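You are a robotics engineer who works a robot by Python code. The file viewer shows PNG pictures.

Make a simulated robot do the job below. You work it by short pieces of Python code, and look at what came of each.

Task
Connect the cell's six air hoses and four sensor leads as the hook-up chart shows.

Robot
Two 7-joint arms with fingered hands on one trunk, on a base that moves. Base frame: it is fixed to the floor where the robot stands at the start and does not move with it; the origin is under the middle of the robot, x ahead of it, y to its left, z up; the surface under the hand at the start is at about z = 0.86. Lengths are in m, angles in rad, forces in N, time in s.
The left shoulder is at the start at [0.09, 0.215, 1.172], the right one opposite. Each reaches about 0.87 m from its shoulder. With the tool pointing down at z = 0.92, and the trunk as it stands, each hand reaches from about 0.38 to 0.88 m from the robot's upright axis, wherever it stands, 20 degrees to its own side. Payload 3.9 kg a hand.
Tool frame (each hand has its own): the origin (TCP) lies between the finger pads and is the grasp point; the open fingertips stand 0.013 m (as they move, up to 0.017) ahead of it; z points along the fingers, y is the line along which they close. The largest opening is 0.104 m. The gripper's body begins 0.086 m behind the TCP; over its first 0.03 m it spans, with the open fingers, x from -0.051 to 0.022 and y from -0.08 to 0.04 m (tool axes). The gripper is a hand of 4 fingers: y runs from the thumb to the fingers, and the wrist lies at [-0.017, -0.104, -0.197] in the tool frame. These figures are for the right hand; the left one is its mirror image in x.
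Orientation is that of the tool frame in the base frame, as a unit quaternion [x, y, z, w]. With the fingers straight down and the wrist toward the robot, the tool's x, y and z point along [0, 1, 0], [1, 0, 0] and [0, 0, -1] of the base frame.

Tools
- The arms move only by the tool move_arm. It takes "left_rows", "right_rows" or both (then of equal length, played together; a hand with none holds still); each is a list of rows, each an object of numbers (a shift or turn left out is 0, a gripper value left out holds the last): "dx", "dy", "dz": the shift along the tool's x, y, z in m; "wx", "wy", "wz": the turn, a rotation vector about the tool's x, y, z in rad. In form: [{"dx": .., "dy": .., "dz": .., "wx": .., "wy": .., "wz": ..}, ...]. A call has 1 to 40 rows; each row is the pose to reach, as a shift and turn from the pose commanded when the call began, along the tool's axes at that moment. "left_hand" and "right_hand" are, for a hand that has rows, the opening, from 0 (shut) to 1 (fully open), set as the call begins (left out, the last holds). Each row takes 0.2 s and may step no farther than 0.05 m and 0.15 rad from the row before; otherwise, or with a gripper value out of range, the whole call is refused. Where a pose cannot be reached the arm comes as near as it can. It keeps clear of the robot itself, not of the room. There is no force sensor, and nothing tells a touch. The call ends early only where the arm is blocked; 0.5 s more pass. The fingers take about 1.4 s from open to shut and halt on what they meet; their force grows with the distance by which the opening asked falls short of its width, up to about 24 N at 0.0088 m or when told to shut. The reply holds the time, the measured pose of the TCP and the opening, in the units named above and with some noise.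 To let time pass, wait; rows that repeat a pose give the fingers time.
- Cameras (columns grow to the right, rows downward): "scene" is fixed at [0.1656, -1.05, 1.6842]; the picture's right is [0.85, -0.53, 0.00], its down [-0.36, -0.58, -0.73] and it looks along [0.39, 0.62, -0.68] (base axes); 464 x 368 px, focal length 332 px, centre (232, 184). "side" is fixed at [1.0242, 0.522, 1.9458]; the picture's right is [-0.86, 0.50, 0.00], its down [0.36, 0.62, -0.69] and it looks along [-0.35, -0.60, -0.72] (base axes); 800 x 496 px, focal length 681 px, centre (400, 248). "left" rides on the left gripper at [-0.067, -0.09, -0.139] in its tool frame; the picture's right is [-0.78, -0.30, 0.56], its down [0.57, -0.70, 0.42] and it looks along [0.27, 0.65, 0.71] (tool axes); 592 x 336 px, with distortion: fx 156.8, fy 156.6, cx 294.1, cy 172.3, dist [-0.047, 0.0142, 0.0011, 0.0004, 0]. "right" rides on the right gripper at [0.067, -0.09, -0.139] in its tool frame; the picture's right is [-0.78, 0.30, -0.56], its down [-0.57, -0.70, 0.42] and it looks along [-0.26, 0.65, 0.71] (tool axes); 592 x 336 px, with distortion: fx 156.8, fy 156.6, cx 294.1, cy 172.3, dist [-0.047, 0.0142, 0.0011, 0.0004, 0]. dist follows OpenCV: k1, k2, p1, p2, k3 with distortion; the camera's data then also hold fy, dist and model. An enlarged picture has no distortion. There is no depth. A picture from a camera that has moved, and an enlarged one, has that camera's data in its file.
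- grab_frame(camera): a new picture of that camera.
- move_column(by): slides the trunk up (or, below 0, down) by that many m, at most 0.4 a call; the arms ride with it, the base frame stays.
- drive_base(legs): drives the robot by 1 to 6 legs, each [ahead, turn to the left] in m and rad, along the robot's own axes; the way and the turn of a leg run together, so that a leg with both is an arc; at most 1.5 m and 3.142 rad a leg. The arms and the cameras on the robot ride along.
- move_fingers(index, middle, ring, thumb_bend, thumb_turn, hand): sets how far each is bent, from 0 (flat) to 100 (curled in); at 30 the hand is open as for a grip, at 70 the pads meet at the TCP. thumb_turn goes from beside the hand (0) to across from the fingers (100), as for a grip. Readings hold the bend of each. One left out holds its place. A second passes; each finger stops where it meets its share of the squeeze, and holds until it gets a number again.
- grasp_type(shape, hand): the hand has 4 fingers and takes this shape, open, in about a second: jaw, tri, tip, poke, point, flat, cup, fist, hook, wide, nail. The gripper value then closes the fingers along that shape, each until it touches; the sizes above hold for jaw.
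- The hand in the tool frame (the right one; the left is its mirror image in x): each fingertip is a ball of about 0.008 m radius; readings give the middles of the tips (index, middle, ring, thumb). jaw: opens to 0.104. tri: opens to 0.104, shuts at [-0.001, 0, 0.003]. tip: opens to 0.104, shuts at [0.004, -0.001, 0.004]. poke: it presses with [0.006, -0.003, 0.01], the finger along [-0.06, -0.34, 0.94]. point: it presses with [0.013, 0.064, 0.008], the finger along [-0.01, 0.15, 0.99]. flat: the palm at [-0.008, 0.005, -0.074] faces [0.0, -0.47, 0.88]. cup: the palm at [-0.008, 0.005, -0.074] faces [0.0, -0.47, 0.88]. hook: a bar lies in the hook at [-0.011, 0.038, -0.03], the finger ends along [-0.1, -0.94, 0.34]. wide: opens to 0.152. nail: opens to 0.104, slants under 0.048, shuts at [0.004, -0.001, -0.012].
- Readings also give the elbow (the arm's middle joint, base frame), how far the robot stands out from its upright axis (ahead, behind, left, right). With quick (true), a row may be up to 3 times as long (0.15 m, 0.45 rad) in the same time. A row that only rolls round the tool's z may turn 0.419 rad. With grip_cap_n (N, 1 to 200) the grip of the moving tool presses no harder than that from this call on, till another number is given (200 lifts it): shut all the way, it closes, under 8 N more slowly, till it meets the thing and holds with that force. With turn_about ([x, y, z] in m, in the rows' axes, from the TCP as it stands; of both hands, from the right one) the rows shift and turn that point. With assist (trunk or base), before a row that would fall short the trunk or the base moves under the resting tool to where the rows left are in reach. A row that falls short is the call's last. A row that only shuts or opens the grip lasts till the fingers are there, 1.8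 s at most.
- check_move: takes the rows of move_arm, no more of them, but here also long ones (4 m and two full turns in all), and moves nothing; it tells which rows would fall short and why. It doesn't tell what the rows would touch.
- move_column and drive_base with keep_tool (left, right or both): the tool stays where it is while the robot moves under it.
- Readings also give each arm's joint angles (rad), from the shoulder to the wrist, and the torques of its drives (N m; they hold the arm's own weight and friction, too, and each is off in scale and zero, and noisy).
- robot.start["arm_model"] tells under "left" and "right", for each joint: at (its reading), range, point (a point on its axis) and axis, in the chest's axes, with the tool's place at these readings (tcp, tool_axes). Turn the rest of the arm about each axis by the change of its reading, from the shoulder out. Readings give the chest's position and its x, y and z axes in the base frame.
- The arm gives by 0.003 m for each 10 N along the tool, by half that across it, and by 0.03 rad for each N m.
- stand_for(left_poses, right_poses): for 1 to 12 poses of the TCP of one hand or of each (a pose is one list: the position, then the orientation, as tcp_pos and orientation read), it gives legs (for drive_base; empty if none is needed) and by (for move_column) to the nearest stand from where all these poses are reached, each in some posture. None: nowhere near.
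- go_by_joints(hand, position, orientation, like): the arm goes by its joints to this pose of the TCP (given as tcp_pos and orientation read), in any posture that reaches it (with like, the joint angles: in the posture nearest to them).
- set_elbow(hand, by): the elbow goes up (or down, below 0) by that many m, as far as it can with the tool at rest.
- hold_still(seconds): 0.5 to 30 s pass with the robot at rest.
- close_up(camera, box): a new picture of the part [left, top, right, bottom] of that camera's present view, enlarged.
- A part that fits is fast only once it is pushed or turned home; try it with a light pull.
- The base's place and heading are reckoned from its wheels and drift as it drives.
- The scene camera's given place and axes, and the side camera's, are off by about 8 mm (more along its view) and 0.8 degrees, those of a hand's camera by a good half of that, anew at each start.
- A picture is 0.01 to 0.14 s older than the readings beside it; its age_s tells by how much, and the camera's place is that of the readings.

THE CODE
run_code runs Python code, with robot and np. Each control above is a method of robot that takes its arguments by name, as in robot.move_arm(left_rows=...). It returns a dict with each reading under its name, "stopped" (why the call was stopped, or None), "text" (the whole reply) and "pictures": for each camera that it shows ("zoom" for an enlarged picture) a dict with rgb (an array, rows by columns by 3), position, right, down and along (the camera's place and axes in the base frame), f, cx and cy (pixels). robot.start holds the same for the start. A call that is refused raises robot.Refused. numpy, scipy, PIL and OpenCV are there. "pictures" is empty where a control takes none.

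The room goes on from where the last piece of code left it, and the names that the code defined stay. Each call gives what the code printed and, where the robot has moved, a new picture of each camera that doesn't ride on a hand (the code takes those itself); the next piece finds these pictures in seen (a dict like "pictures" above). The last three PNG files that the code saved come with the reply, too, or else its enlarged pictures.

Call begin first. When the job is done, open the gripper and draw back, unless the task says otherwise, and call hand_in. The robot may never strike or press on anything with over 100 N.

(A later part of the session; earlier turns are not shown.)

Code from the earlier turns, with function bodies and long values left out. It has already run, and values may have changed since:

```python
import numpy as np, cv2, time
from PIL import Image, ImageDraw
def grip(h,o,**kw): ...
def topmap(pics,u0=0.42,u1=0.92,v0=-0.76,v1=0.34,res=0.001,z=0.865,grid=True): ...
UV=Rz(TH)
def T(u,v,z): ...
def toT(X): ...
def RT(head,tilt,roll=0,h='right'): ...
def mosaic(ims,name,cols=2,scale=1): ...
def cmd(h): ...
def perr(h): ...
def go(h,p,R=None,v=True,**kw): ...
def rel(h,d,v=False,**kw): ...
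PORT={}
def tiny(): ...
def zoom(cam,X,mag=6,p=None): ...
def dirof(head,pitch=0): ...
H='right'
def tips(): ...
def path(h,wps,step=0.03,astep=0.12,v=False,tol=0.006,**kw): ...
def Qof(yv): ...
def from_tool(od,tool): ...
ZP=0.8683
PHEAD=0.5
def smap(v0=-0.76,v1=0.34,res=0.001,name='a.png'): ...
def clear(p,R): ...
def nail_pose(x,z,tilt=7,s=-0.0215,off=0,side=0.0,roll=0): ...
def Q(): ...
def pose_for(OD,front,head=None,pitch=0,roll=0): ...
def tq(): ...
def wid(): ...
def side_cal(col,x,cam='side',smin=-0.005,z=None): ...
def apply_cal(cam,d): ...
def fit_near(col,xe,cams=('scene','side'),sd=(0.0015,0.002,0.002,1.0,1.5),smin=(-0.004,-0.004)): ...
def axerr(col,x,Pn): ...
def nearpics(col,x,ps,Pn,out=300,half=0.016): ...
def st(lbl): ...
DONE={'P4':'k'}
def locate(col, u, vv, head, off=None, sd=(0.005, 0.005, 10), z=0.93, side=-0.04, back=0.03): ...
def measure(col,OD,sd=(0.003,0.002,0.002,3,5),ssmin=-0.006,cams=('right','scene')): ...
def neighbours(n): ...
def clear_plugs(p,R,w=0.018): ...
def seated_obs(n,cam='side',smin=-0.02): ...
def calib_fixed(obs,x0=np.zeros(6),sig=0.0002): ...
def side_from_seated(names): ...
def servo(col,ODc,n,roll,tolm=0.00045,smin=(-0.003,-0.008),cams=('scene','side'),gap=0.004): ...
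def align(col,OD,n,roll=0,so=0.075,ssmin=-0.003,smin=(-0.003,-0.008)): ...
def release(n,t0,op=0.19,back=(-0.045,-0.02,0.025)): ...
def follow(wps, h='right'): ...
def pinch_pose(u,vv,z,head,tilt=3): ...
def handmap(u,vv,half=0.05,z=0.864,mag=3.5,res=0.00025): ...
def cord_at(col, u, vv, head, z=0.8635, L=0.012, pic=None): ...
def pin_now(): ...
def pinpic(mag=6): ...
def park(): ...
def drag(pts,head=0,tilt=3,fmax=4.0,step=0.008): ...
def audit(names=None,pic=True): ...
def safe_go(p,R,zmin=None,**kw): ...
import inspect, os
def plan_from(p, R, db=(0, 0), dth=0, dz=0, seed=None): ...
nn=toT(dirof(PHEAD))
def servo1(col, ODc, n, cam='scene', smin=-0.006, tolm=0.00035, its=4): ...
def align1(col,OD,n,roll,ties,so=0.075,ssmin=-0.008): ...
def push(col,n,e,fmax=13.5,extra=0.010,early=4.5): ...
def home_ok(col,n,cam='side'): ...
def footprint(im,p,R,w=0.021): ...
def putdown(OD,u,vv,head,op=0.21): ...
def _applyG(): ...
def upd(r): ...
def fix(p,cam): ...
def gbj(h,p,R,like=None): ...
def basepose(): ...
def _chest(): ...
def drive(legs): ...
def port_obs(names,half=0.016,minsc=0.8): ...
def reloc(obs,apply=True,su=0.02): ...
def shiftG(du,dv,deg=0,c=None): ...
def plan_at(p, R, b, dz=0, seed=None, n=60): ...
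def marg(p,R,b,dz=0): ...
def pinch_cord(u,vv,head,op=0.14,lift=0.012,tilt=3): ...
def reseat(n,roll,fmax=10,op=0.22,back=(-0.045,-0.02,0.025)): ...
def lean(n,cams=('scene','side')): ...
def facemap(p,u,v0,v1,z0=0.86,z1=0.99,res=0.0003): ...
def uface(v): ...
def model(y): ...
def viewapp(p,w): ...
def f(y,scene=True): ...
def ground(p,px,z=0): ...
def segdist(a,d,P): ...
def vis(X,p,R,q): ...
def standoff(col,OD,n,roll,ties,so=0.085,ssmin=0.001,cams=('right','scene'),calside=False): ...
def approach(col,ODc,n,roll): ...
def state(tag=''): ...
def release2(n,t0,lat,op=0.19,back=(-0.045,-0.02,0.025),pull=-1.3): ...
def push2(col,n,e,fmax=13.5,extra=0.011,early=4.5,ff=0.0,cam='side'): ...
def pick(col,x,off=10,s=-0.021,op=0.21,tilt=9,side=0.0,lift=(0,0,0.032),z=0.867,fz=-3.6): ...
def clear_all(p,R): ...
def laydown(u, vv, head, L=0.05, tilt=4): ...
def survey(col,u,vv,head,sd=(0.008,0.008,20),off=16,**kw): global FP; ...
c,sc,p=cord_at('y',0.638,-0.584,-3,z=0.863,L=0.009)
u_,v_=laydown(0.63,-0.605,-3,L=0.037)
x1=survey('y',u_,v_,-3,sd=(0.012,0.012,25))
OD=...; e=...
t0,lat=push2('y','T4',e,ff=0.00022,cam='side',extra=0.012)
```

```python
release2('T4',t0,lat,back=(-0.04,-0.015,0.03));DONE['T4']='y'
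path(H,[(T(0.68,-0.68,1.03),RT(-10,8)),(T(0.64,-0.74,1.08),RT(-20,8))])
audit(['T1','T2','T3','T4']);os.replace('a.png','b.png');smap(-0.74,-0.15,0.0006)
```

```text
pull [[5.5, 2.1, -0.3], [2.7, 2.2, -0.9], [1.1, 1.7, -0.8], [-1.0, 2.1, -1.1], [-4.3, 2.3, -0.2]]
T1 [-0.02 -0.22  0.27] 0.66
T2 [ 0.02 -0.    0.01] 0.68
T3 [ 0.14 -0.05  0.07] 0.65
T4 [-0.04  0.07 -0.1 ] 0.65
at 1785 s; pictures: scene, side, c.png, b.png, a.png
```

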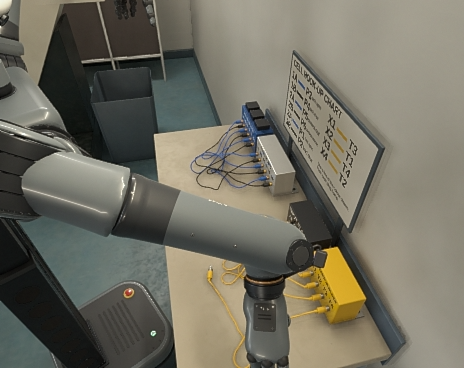

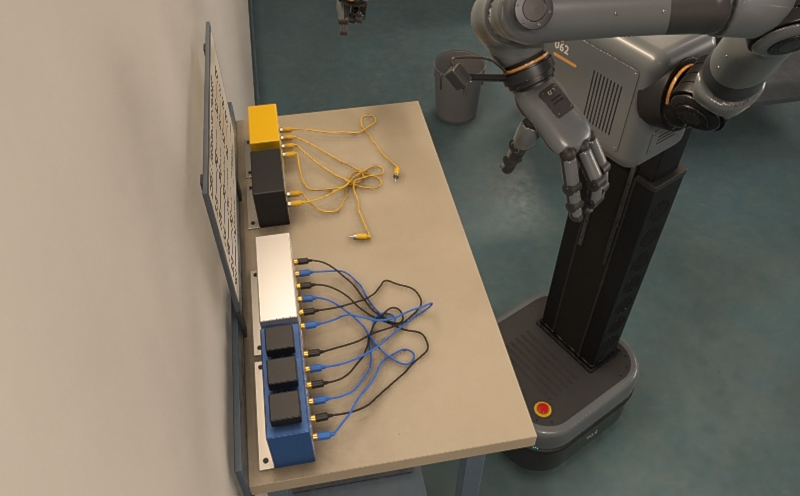

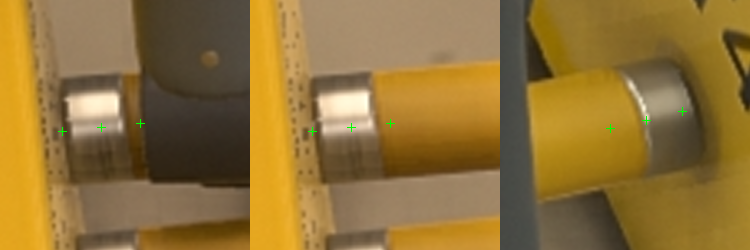

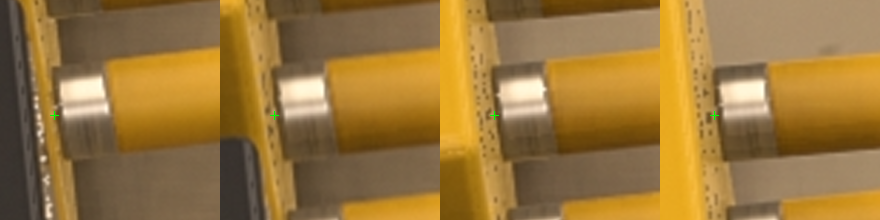

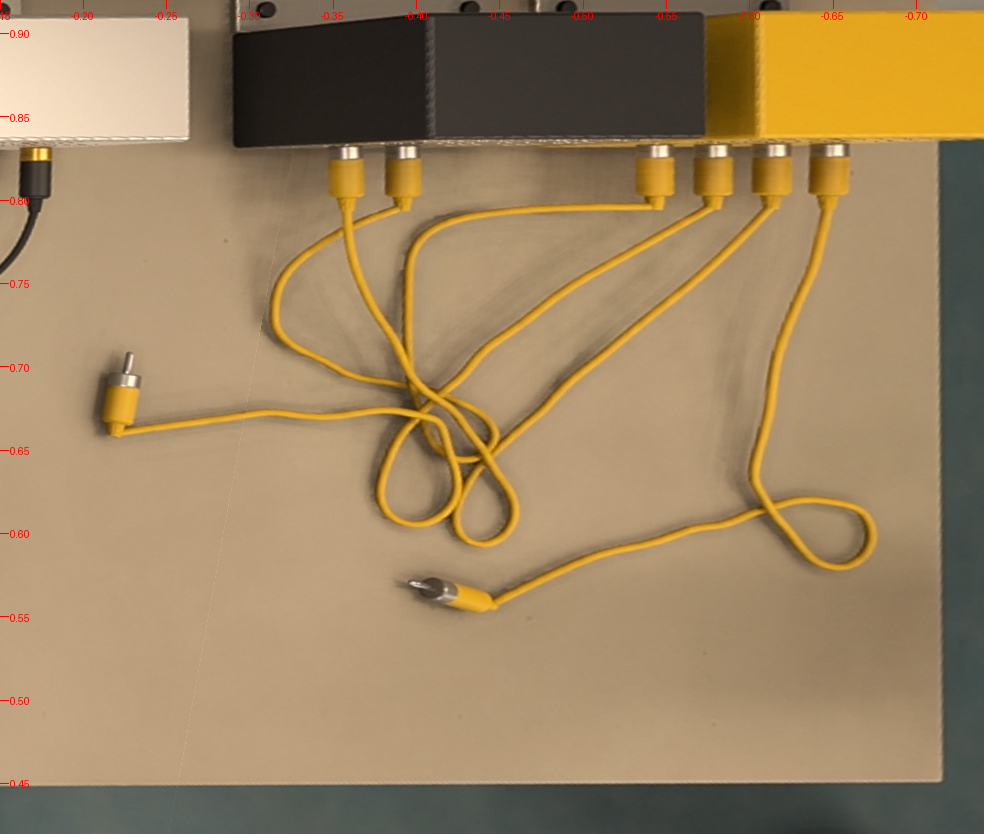

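```python
for dz in (0,0.05):
    print(dz,[(hd,float(marg(*nail_pose([0.567,-0.405,ZP,hd,0],0.867,off=14,tilt=9),basepose(),dz))) for hd in (73,60,45,30,15,0,-20)])
    print(dz,[(hd,float(marg(*nail_pose([0.63,-0.55,ZP,hd,0],0.867,off=14,tilt=9),basepose(),dz))) for hd in (73,60,45,30,15,0,-20)])
```

```text
0 [(73, -0.045), (60, -0.025), (45, 0.07), (30, 0.18), (15, 0.27), (0, 0.36), (-20, 0.47)]
0 [(73, -0.087), (60, -0.042), (45, 0.06), (30, 0.24), (15, 0.39), (0, 0.46), (-20, 0.6)]
0.05 [(73, -0.079), (60, -0.059), (45, 0.02), (30, 0.25), (15, 0.41), (0, 0.51), (-20, 0.53)]
0.05 [(73, 0.11), (60, -0.048), (45, -0.009), (30, 0.15), (15, 0.34), (0, 0.54), (-20, 0.7)]
at 1785 s; pictures: none, as the robot has not moved
```

```python
grip(H,0.14)
path(H,[(T(0.60,-0.58,1.0),RT(-60,6)),pinch_pose(0.565,-0.49,0.93,-66,5)],step=0.03)
c,sc,p=cord_at('y',0.583,-0.497,-66,z=0.863,L=0.009);print(c,sc)
pinch_cord(c[0],c[1],-68,op=0.125,tilt=4,lift=0.02)
path(H,[pinch_pose(0.585,-0.52,0.95,-80,4),pinch_pose(0.595,-0.56,0.95,-110,4)],step=0.012,astep=0.08);upd(robot.hold_still(seconds=0.6))
path(H,[pinch_pose(u,-0.56,z,-110,4) for u,z in ((0.595,0.928),(0.58,0.92),(0.562,0.906),(0.547,0.89),(0.538,0.877),(0.535,0.871))],step=0.007)
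grip(H,0.21,grip_cap_n=5);rel(H,[0,0,0.015],step=0.005);rel(H,[0,0,0.05])
path(H,[(T(0.54,-0.56,0.96),RT(-10,8))],step=0.03)
z=zoom(H,T(0.59,-0.50,0.866),2.5);topmap([z],u0=0.50,u1=0.68,v0=-0.60,v1=-0.40,res=0.0003,z=0.868).save('a.png')
```

```text
[ 0.5829 -0.497   0.863 ] 0.9893695186166203
Fz -4.550053331054775 [ 0.0003 -0.0004  0.0016]
width 0.0022 [ 0.0085  0.0051 -0.0116  0.0014 -0.0094 -0.0137]
width 0.0001 [ 0.0069  0.0024 -0.0116  0.001  -0.0095 -0.0126]
at 1808 s; pictures: scene, side, a.png
```

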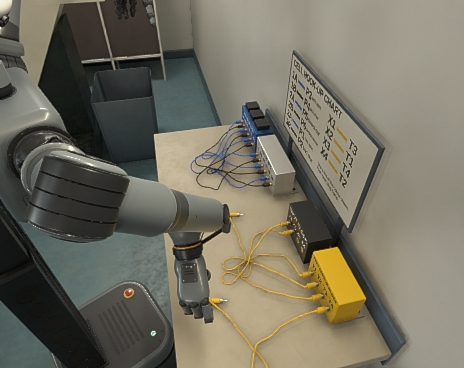

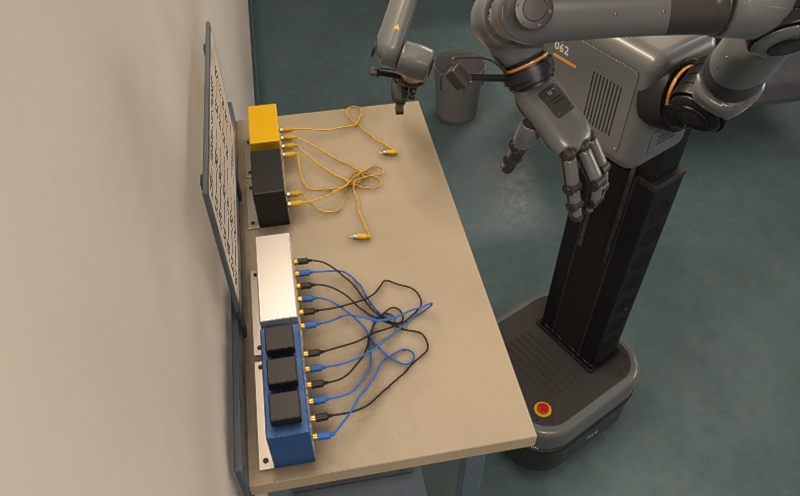

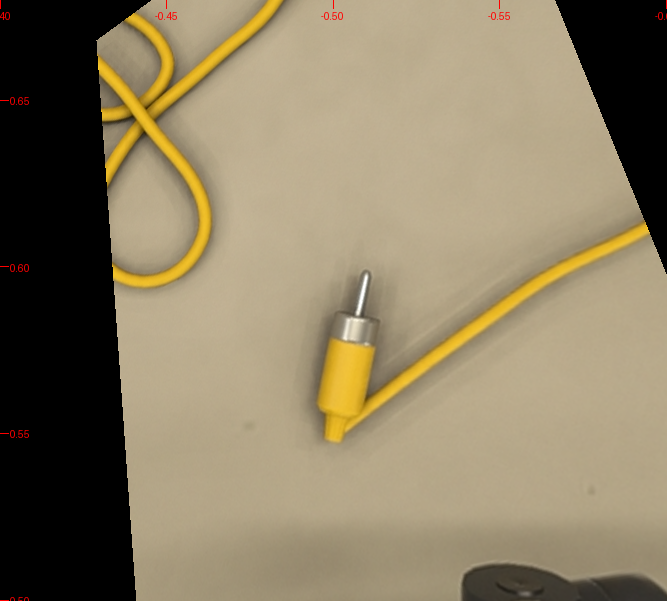

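```python
grip(H,0.14)
c,sc,p=cord_at('y',0.584,-0.547,-55,z=0.863,L=0.009);print(c,sc)
pinch_cord(c[0],c[1],-57,op=0.125,tilt=4,lift=0.02)
d=np.array([np.cos(np.radians(35)),np.sin(np.radians(35))]);E=np.array([0.585,-0.565])
path(H,[pinch_pose(0.60,-0.55,0.95,-60,4),pinch_pose(*(E+0.06*d),0.95,-62,4)],step=0.012,astep=0.08);upd(robot.hold_still(seconds=0.6))
path(H,[pinch_pose(*(E+a*d),z,-62,4) for a,z in ((0.06,0.928),(0.045,0.92),(0.027,0.906),(0.012,0.89),(0.003,0.877),(0,0.871))],step=0.007)
grip(H,0.21,grip_cap_n=5);rel(H,[0,0,0.015],step=0.005);rel(H,[0,0,0.05])
path(H,[(T(0.55,-0.56,0.96),RT(0,8))],step=0.03)
z=zoom(H,T(0.59,-0.50,0.866),2.5);topmap([z],u0=0.50,u1=0.68,v0=-0.60,v1=-0.40,res=0.0003,z=0.868).save('a.png')
```

```text
[ 0.5838 -0.5471  0.863 ] 0.9845503919264849
Fz -3.525609978353766 [0.0003 0.0009 0.0016]
width 0.0026 [ 0.0082  0.0057 -0.0124  0.0005 -0.0112 -0.0141]
width 0.0 [ 0.007   0.0024 -0.0129  0.0017 -0.0073 -0.0134]
at 1829 s; pictures: scene, side, a.png
```

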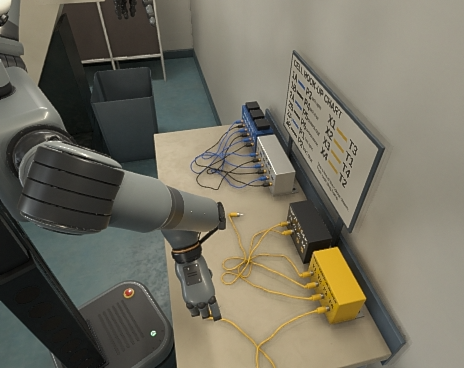

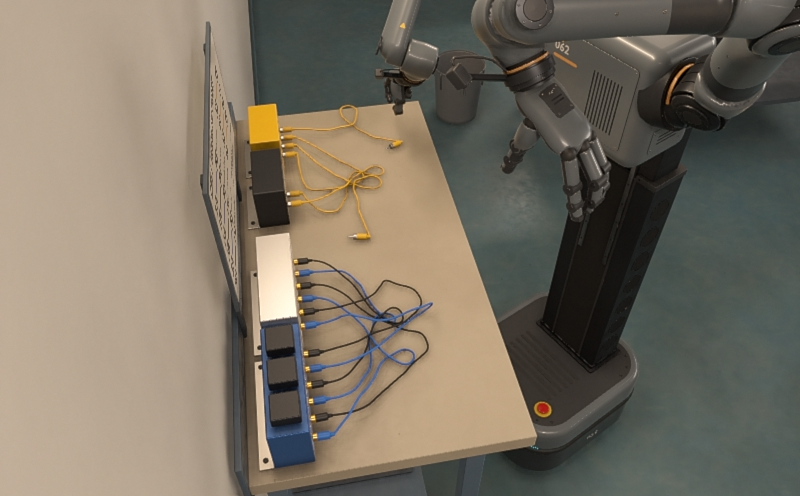

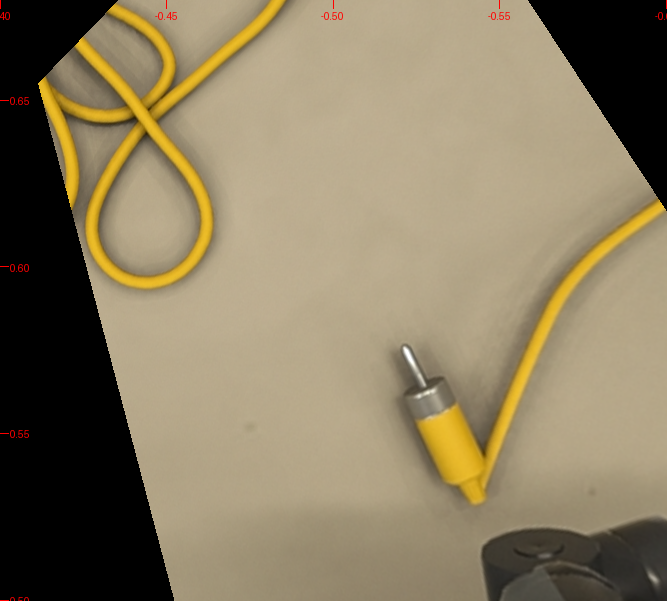

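```python
print([(hd,float(marg(*nail_pose([0.55,-0.54,ZP,hd,0],0.867,off=14,tilt=9),basepose(),0))) for hd in (-120,-140,-160,-180)])
grip(H,0.14)
c,sc,p=cord_at('y',0.580,-0.5635,-24,z=0.863,L=0.009);print(c,sc)
FP=p;im0=footprint(Image.fromarray(p['rgb']),*pinch_pose(c[0],c[1],0.8665,-28),w=0.013)
pinch_cord(c[0],c[1],-28,op=0.125,tilt=4,lift=0.02)
d=np.array([np.cos(np.radians(25)),np.sin(np.radians(25))]);E=np.array([0.625,-0.56])
path(H,[pinch_pose(0.58,-0.565,0.95,-25,4),pinch_pose(*(E-0.065*d),0.95,-10,4)],step=0.012,astep=0.08);upd(robot.hold_still(seconds=0.6))
path(H,[pinch_pose(*(E-a*d),z,-10,4) for a,z in ((0.065,0.928),(0.048,0.92),(0.03,0.906),(0.013,0.89),(0.003,0.877),(0,0.871))],step=0.007)
grip(H,0.21,grip_cap_n=5);rel(H,[0,0,0.015],step=0.005);rel(H,[0,0,0.06])
path(H,[(T(0.60,-0.52,0.97),RT(-80,8)),(T(0.60,-0.53,0.96),RT(-140,8))],step=0.03)
z=zoom(H,T(0.57,-0.55,0.866),2.5);topmap([z],u0=0.48,u1=0.66,v0=-0.64,v1=-0.46,res=0.0003,z=0.868).save('a.png');print(Q())
```

```text
[(-120, 0.77), (-140, 0.84), (-160, -0.258), (-180, -0.201)]
[ 0.5797 -0.5641  0.863 ] 0.9850469757528866
Fz -2.4452356154568577 [-0.0011 -0.0008  0.0011]
width 0.0019 [ 0.0081  0.0058 -0.0117  0.0012 -0.0111 -0.0135]
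width 0.0001 [ 0.0072  0.004  -0.0122  0.001  -0.0103 -0.0133]
[ 0.17  1.94 -1.    1.62 -0.61  1.31  0.79]
at 1852 s; pictures: scene, side, a.png
```

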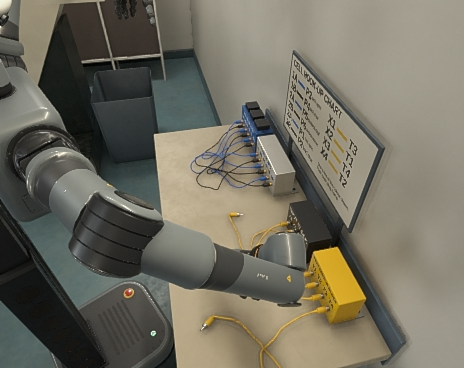

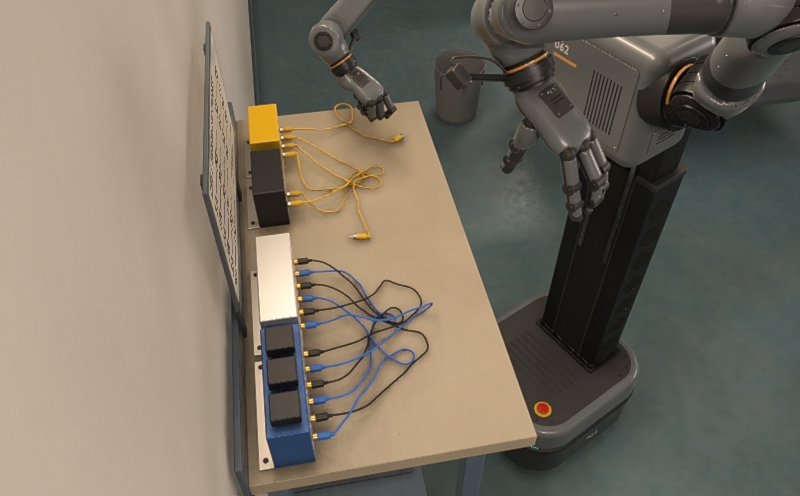

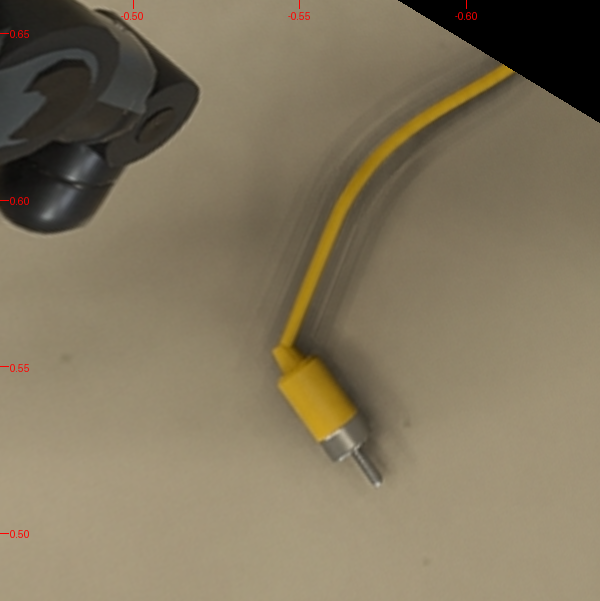

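```python
x1=survey('y',0.523,-0.565,-148,sd=(0.005,0.005,8))
print(x1)
```

```text
located [   0.5262   -0.5665    0.8683 -144.3737    0.    ] 0.86 [ 0.08  1.97 -1.09  1.76 -0.52  1.1   0.85]
(0.1529, 19) (0.1598, 19, 'T4') 0.79
[   0.5262   -0.5665    0.8683 -144.3737    0.    ]
at 1853 s; pictures: scene, side, a.png
```

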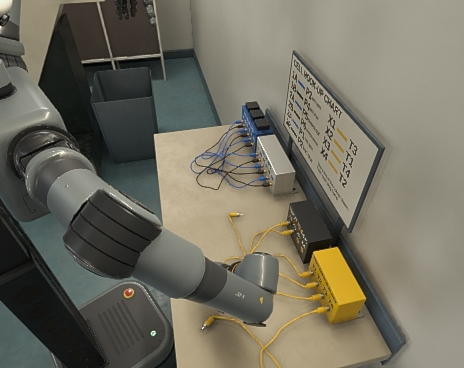

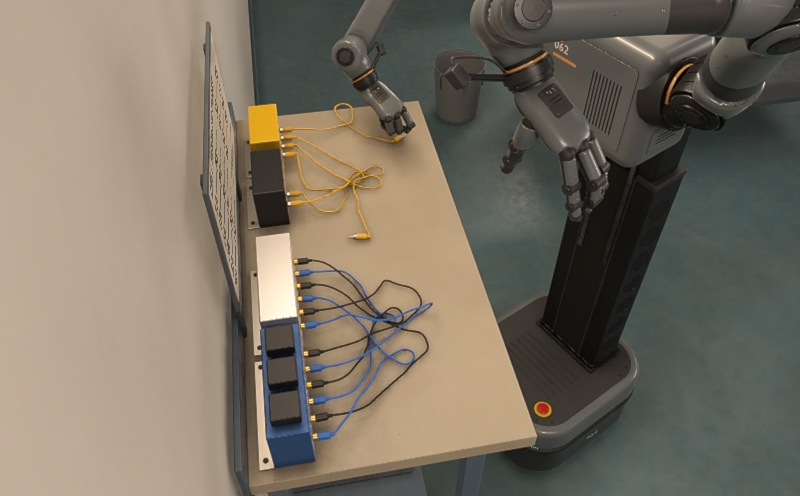

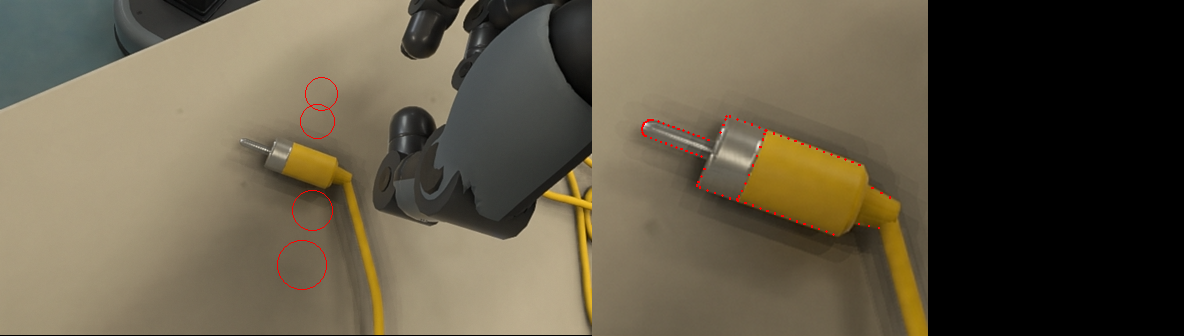

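```python
import inspect
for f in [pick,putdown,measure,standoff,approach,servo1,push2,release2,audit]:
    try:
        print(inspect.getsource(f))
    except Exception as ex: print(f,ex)
tiny()
```

```text
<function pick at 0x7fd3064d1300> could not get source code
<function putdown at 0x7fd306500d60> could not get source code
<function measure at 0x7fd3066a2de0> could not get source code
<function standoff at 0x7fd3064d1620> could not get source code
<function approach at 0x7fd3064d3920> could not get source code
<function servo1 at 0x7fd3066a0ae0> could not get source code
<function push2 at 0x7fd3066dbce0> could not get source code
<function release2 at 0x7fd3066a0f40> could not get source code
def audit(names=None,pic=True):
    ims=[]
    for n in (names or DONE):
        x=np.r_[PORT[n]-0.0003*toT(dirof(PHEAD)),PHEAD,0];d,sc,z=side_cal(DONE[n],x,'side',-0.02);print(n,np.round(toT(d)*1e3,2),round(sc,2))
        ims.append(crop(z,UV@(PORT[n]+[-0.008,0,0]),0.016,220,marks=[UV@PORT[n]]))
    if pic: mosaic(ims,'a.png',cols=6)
at 1853 s; pictures: n.png
```

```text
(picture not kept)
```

```python
import glob,re,os
fs=sorted(glob.glob('lib*.py'),key=os.path.getmtime);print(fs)
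def src(name):
    out=None
    for f in fs:
        s=open(f).read()
        for m in re.finditer(r'^def '+name+r'\(.*?(?=^\S)',s+'\nX',flags=re.S|re.M): out=(f,m.group(0))
    return out
for n in ['pick','putdown','measure','standoff','approach','servo1','push2','release2','pose_for']:
    o=src(n); print(o[0] if o else None); print(o[1] if o else '')
tiny()
```

```text
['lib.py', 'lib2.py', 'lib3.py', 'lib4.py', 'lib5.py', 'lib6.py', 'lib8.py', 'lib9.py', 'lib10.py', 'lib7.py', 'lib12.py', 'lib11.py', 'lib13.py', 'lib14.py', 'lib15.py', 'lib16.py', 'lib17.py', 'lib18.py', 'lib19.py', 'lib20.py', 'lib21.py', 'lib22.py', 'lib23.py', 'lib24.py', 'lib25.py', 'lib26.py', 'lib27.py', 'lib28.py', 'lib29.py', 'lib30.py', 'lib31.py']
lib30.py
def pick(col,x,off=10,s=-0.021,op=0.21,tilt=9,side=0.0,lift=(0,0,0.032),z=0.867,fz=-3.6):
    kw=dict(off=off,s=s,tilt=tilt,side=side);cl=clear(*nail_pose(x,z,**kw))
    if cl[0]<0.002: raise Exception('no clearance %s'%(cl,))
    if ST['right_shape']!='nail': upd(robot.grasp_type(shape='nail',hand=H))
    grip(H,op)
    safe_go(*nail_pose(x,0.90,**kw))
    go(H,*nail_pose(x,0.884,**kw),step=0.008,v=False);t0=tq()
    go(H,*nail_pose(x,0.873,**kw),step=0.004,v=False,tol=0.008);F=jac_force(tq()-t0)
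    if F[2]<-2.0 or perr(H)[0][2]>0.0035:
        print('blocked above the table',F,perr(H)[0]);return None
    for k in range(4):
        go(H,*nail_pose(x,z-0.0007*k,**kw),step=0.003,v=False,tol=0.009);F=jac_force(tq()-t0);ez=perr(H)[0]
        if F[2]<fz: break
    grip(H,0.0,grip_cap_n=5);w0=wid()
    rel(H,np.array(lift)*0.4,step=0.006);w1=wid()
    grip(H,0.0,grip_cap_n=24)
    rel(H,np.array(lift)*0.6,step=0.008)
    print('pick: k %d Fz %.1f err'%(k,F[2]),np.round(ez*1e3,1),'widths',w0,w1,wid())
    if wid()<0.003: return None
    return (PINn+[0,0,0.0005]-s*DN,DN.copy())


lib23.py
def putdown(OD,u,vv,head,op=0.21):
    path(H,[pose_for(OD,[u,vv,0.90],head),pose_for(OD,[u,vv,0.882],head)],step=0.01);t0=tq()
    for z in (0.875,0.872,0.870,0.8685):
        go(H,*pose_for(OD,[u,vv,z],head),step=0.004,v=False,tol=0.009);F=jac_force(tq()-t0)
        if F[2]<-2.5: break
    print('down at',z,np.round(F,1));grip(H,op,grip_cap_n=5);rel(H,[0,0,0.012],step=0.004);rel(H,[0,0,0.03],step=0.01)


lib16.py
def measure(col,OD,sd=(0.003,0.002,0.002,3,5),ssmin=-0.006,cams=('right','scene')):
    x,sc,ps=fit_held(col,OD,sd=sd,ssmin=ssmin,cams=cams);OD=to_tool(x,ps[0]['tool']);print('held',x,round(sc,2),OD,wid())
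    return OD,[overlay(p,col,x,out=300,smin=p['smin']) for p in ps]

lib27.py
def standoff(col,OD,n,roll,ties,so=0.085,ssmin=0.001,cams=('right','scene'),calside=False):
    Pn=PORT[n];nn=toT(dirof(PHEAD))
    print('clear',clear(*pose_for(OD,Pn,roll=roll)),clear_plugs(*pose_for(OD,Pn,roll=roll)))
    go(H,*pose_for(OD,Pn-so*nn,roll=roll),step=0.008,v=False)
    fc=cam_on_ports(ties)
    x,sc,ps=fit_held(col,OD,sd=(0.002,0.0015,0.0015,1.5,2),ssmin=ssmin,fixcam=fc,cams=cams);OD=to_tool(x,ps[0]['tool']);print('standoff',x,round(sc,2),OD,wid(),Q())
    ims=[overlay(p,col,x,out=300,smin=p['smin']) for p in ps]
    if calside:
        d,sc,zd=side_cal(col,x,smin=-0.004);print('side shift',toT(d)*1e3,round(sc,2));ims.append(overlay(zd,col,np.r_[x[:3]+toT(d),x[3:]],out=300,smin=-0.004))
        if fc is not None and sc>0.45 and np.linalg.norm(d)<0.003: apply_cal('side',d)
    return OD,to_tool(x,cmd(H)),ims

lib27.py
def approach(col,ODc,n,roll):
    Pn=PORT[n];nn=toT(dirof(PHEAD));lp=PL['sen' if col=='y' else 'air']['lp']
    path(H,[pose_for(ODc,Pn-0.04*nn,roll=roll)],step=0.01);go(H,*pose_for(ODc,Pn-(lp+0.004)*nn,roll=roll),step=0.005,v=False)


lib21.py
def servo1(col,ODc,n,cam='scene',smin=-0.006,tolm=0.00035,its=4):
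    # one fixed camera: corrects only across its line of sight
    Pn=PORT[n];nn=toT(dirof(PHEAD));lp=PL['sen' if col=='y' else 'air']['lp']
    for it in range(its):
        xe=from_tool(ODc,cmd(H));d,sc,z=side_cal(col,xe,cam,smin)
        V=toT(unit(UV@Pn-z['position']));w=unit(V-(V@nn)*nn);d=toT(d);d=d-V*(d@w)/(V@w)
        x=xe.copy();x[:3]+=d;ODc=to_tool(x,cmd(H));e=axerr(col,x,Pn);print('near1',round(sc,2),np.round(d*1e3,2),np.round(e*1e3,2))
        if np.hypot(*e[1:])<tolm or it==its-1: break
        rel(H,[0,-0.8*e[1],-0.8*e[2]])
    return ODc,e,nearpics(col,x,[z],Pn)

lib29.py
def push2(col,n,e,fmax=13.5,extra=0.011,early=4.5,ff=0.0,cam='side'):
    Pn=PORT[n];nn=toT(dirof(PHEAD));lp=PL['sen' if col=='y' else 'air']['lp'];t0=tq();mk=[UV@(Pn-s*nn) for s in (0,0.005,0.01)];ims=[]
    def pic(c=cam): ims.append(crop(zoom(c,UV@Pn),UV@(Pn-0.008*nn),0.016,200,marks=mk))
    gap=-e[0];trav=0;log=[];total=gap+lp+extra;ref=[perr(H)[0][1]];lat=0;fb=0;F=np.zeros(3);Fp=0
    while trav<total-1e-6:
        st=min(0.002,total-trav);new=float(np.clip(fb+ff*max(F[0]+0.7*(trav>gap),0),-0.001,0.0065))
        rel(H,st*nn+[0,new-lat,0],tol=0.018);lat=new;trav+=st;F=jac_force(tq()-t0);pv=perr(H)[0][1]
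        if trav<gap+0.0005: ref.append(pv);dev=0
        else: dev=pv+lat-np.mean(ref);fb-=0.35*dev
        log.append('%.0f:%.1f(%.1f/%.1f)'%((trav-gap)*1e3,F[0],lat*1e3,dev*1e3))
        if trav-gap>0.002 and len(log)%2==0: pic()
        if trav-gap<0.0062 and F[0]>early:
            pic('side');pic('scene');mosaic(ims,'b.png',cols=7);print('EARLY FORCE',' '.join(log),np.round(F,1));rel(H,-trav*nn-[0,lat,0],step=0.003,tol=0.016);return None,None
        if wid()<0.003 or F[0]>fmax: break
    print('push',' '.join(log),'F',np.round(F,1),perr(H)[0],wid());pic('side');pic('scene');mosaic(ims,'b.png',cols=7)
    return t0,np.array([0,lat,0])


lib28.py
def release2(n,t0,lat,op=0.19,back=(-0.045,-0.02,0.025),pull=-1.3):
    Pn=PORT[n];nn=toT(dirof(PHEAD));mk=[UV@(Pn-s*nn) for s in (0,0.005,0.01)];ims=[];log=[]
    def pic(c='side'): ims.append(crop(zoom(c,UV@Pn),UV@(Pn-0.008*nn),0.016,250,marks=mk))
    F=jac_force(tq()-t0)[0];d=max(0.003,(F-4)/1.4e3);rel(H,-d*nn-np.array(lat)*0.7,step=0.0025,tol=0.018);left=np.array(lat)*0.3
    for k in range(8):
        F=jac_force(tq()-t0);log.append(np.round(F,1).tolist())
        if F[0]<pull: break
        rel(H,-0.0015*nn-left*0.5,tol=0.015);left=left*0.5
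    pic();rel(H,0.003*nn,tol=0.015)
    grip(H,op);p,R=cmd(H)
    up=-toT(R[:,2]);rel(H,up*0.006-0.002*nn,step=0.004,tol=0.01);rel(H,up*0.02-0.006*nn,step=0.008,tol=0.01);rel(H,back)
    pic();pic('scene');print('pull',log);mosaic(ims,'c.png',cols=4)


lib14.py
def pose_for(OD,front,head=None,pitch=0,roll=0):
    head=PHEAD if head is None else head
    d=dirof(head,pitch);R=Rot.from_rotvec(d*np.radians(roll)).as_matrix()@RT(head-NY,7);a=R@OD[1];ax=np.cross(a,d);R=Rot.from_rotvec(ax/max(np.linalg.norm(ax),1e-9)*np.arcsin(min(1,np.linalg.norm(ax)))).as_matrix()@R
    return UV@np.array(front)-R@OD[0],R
at 1853 s; pictures: n.png
```

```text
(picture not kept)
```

```python
OD0=pick('y',x1,off=16,s=-0.021)
print(OD0,wid(),Q())
if OD0 is not None:
    OD,ims=measure('y',OD0,ssmin=0.001,sd=(0.003,0.003,0.003,6,5),cams=('right','scene','side'))
    mosaic(ims,'a.png',cols=3)
else: tiny()
```

```text
pick: k 1 Fz -3.7 err [-1.5 -1.   2.3] widths 0.0124 0.0096 0.0074
(array([ 0.0246, -0.0065, -0.0096]), array([ 0.9574, -0.2601,  0.1251])) 0.0074 [ 0.15  1.89 -1.2   1.66 -0.62  1.12  0.69]
held [   0.5318   -0.5704    0.8979 -124.0562    1.801 ] 0.4 (array([ 0.0231, -0.0069, -0.0088]), array([ 0.9526, -0.2788,  0.1219])) 0.0074
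at 1861 s; pictures: scene, side, a.png
```

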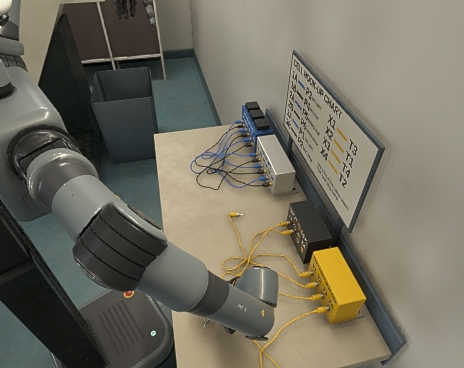

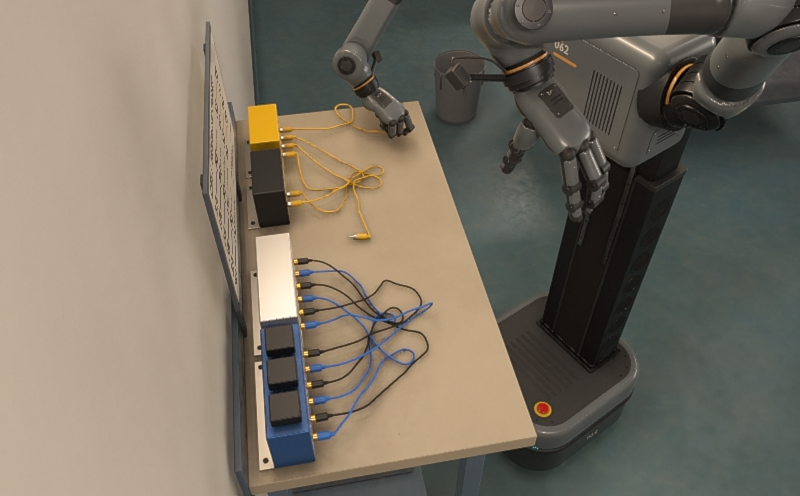

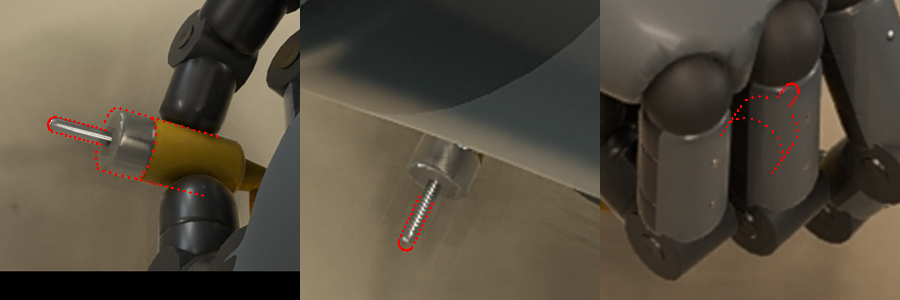

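```python
t0=tq()
path(H,[pose_for(OD,[0.55,-0.57,0.94],-115),pose_for(OD,[0.59,-0.56,0.96],-80),pose_for(OD,[0.64,-0.52,0.97],-40),pose_for(OD,[0.68,-0.46,0.97],-10)],step=0.012,astep=0.08)
print(wid(),Q(),perr(H))
g=robot.grab_frame(camera='right');Image.fromarray(g['pictures']['right']['rgb']).save('a.png')
```

```text
0.0061 [ 0.62  1.55 -0.94  1.85 -1.86  1.85 -0.14] (array([0.0016, 0.0005, 0.0008]), array([-0.0013,  0.0012, -0.004 ]))
at 1867 s; pictures: scene, side, a.png
```

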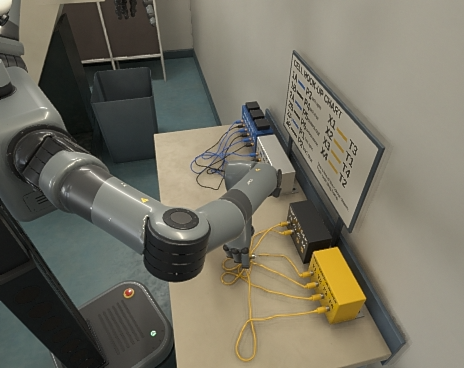

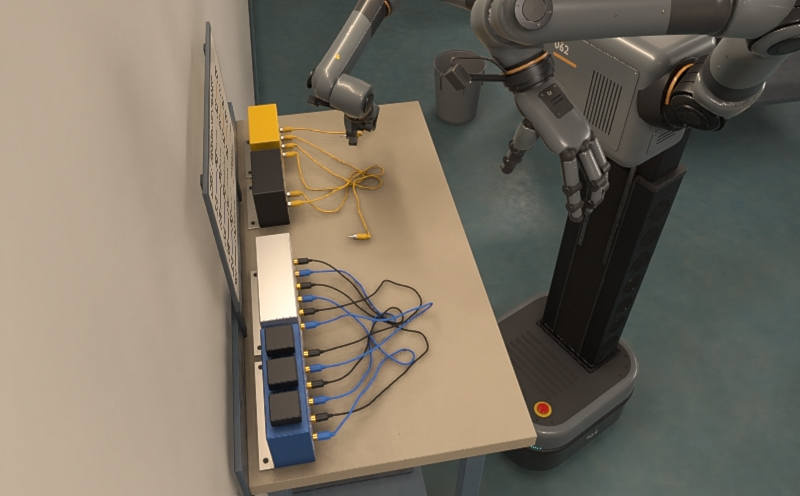

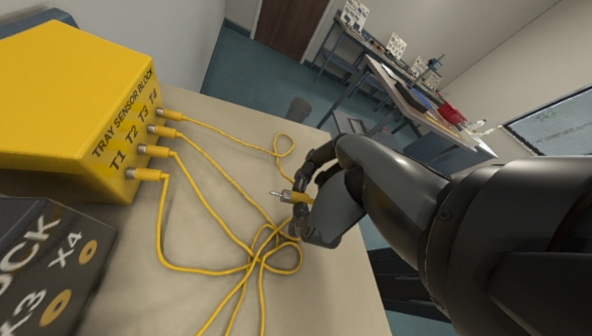

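```python
n='X3';nn=toT(dirof(PHEAD))
path(H,[pose_for(OD,[0.71,-0.41,0.955],0,roll=-5),pose_for(OD,[0.735,PORT[n][1],0.93],0,roll=-10)],step=0.012,astep=0.08)
OD,ims=measure('y',OD,ssmin=0.001,sd=(0.003,0.003,0.003,6,5),cams=('right','scene','side'))
print(clear(*pose_for(OD,PORT[n],roll=25)),clear_plugs(*pose_for(OD,PORT[n],roll=25)))
mosaic(ims,'a.png',cols=3)
```

```text
held [ 0.7339 -0.3843  0.9292  0.7022 -4.1957] 0.57 (array([ 0.022 , -0.0082, -0.0081]), array([ 0.9337, -0.3039,  0.1894])) 0.006
(0.0025, 9) (0.0047, 22, 'X2')
at 1869 s; pictures: scene, side, a.png
```

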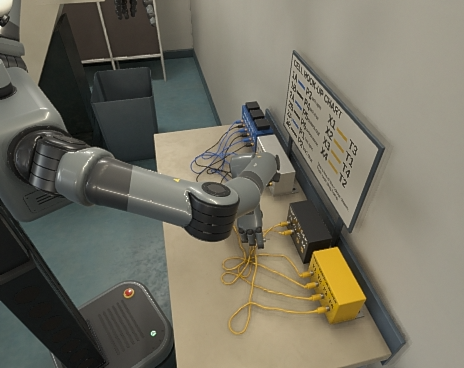

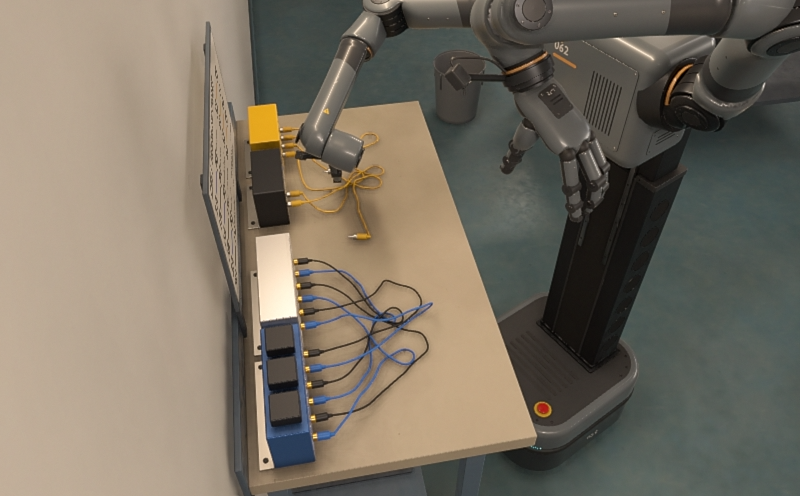

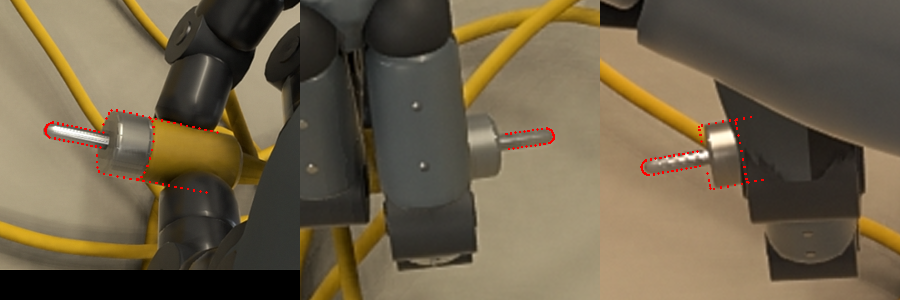

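```python
go(H,*pose_for(OD,PORT[n]-0.085*nn+[0,0,0.012],roll=25),step=0.012,astep=0.08,v=False)
OD,ODc,ims=standoff('y',OD,n,25,['X3','X4'],so=0.08,cams=('right','side'))
print(clear(*pose_for(OD,PORT[n],roll=25)),clear_plugs(*pose_for(OD,PORT[n],roll=25)))
mosaic(ims,'a.png',cols=3)
```

```text
clear (0.0025, 9) (0.0047, 22, 'X2')
ports ['X4', 'X3'] shift [-0.0004 -0.0001  0.0007] [-0.0001 -0.0012 -0.0019] res 0.04
standoff [ 0.7529 -0.3868  0.9017  0.8761  0.0383] 0.75 (array([ 0.022 , -0.0086, -0.0081]), array([ 0.9308, -0.3094,  0.1945])) 0.006 [ 0.75  1.48 -1.18  1.62 -1.73  1.28 -0.38]
(0.0026, 9) (0.0047, 22, 'X2')
at 1872 s; pictures: scene, side, a.png
```

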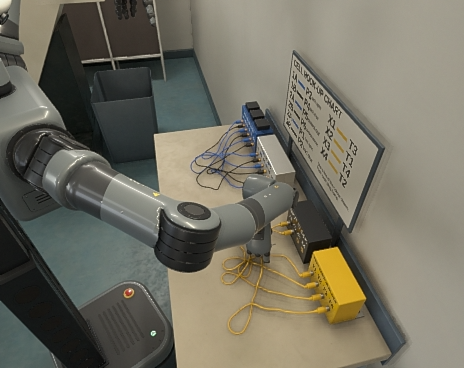

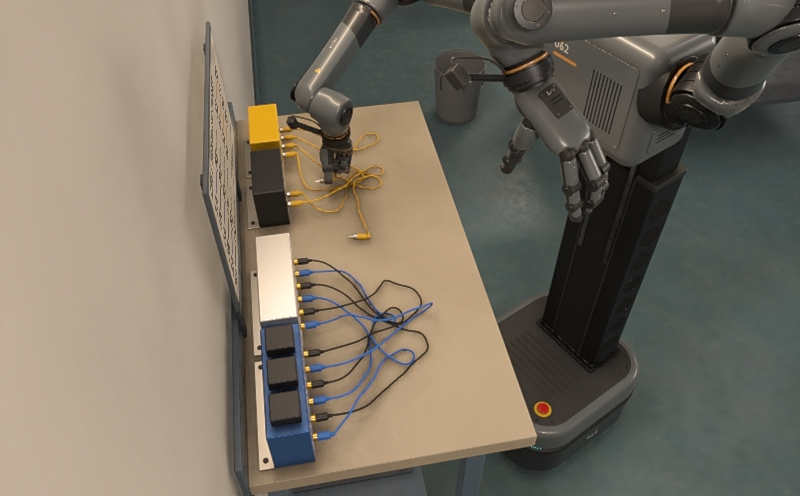

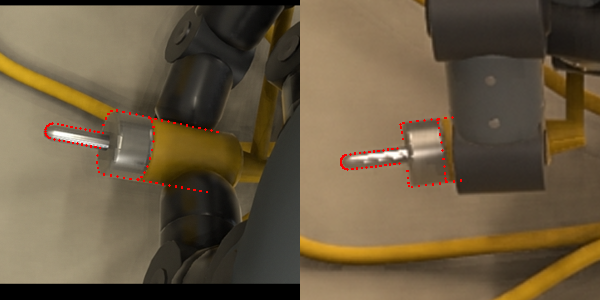

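```python
approach('y',ODc,n,25); ODc,e,i2=servo1('y',ODc,n,'side',smin=-0.006,tolm=0.0003)
print(wid(),perr(H));mosaic(i2,'a.png',cols=3)
```

```text
near1 0.54 [-1.81  0.51 -0.62] [-5.8   0.53 -0.62]
near1 0.55 [ 0.34 -0.27  0.32] [-5.46 -0.17  0.2 ]
0.006 (array([-0.0008,  0.0001,  0.0004]), array([ 0.    , -0.0025, -0.0014]))
at 1875 s; pictures: scene, side, a.png
```

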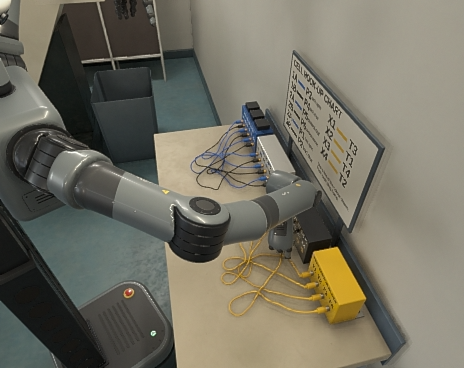

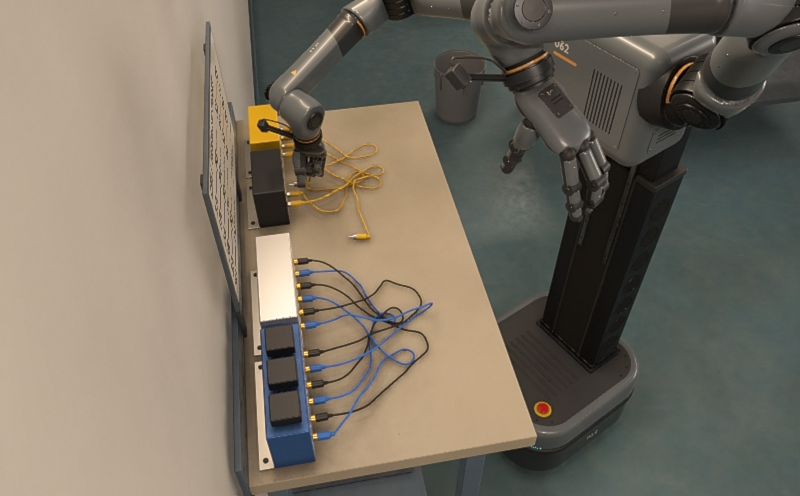

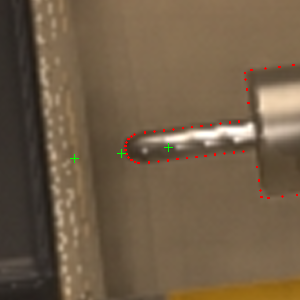

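```python
t0,lat=push2('y',n,e,ff=0.00012,cam='side',extra=0.012)
```

```text
push -3:0.3(0.0/0.0) -1:-0.0(0.0/0.0) 1:-0.4(0.0/-0.4) 3:1.0(0.2/-1.2) 5:2.5(0.8/-0.2) 7:3.0(1.0/-1.3) 9:3.0(1.5/-1.8) 11:5.7(2.2/-0.6) 13:7.1(2.7/0.1) 15:8.6(2.9/-0.3) 17:9.0(3.1/-0.3) 19:8.0(3.3/-0.3) 21:9.8(3.3/0.1) 23:12.1(3.5/0.3) 25:15.4(3.6/0.1) F [15.4  4.6 -1.2] [-0.0088 -0.003   0.0004] 0.0049
at 1884 s; pictures: scene, side, b.png
```

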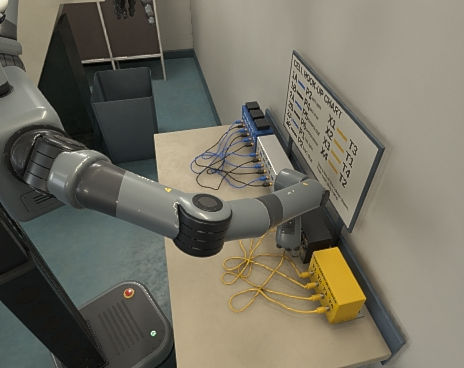

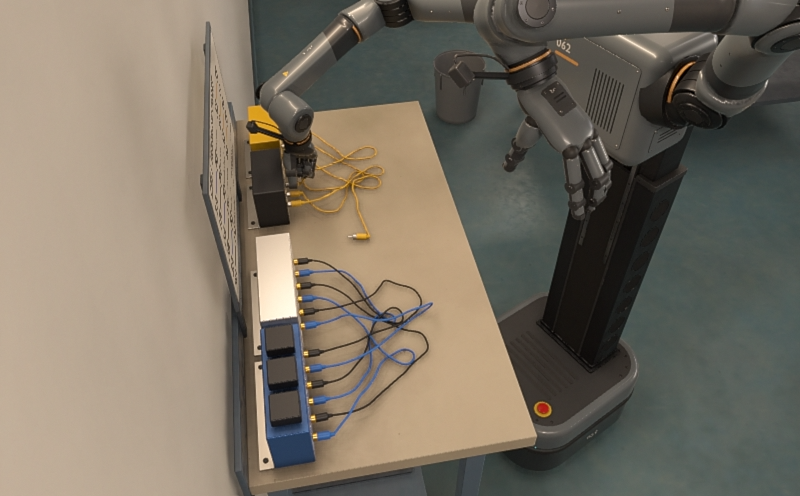

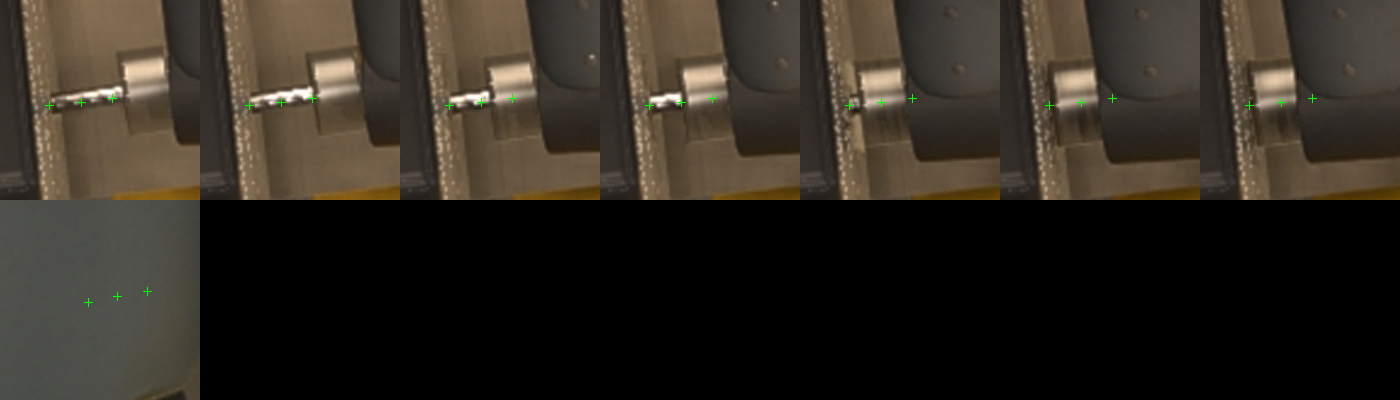

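```python
release2(n,t0,lat,back=(-0.04,-0.015,0.03)); DONE[n]='y'; audit(['X1','X2','X3','T4'])
```

```text
pull [[4.2, 1.9, -0.2], [2.1, 1.5, -0.5], [0.2, 1.6, 0.7], [-2.8, 1.5, -0.0]]
X1 [-0.31 -0.36  0.38] 0.69
X2 [ 0.07 -0.15  0.17] 0.67
X3 [-0.12 -0.12  0.13] 0.68
T4 [-0.04 -0.12  0.16] 0.65
at 1891 s; pictures: scene, side, c.png, a.png
```

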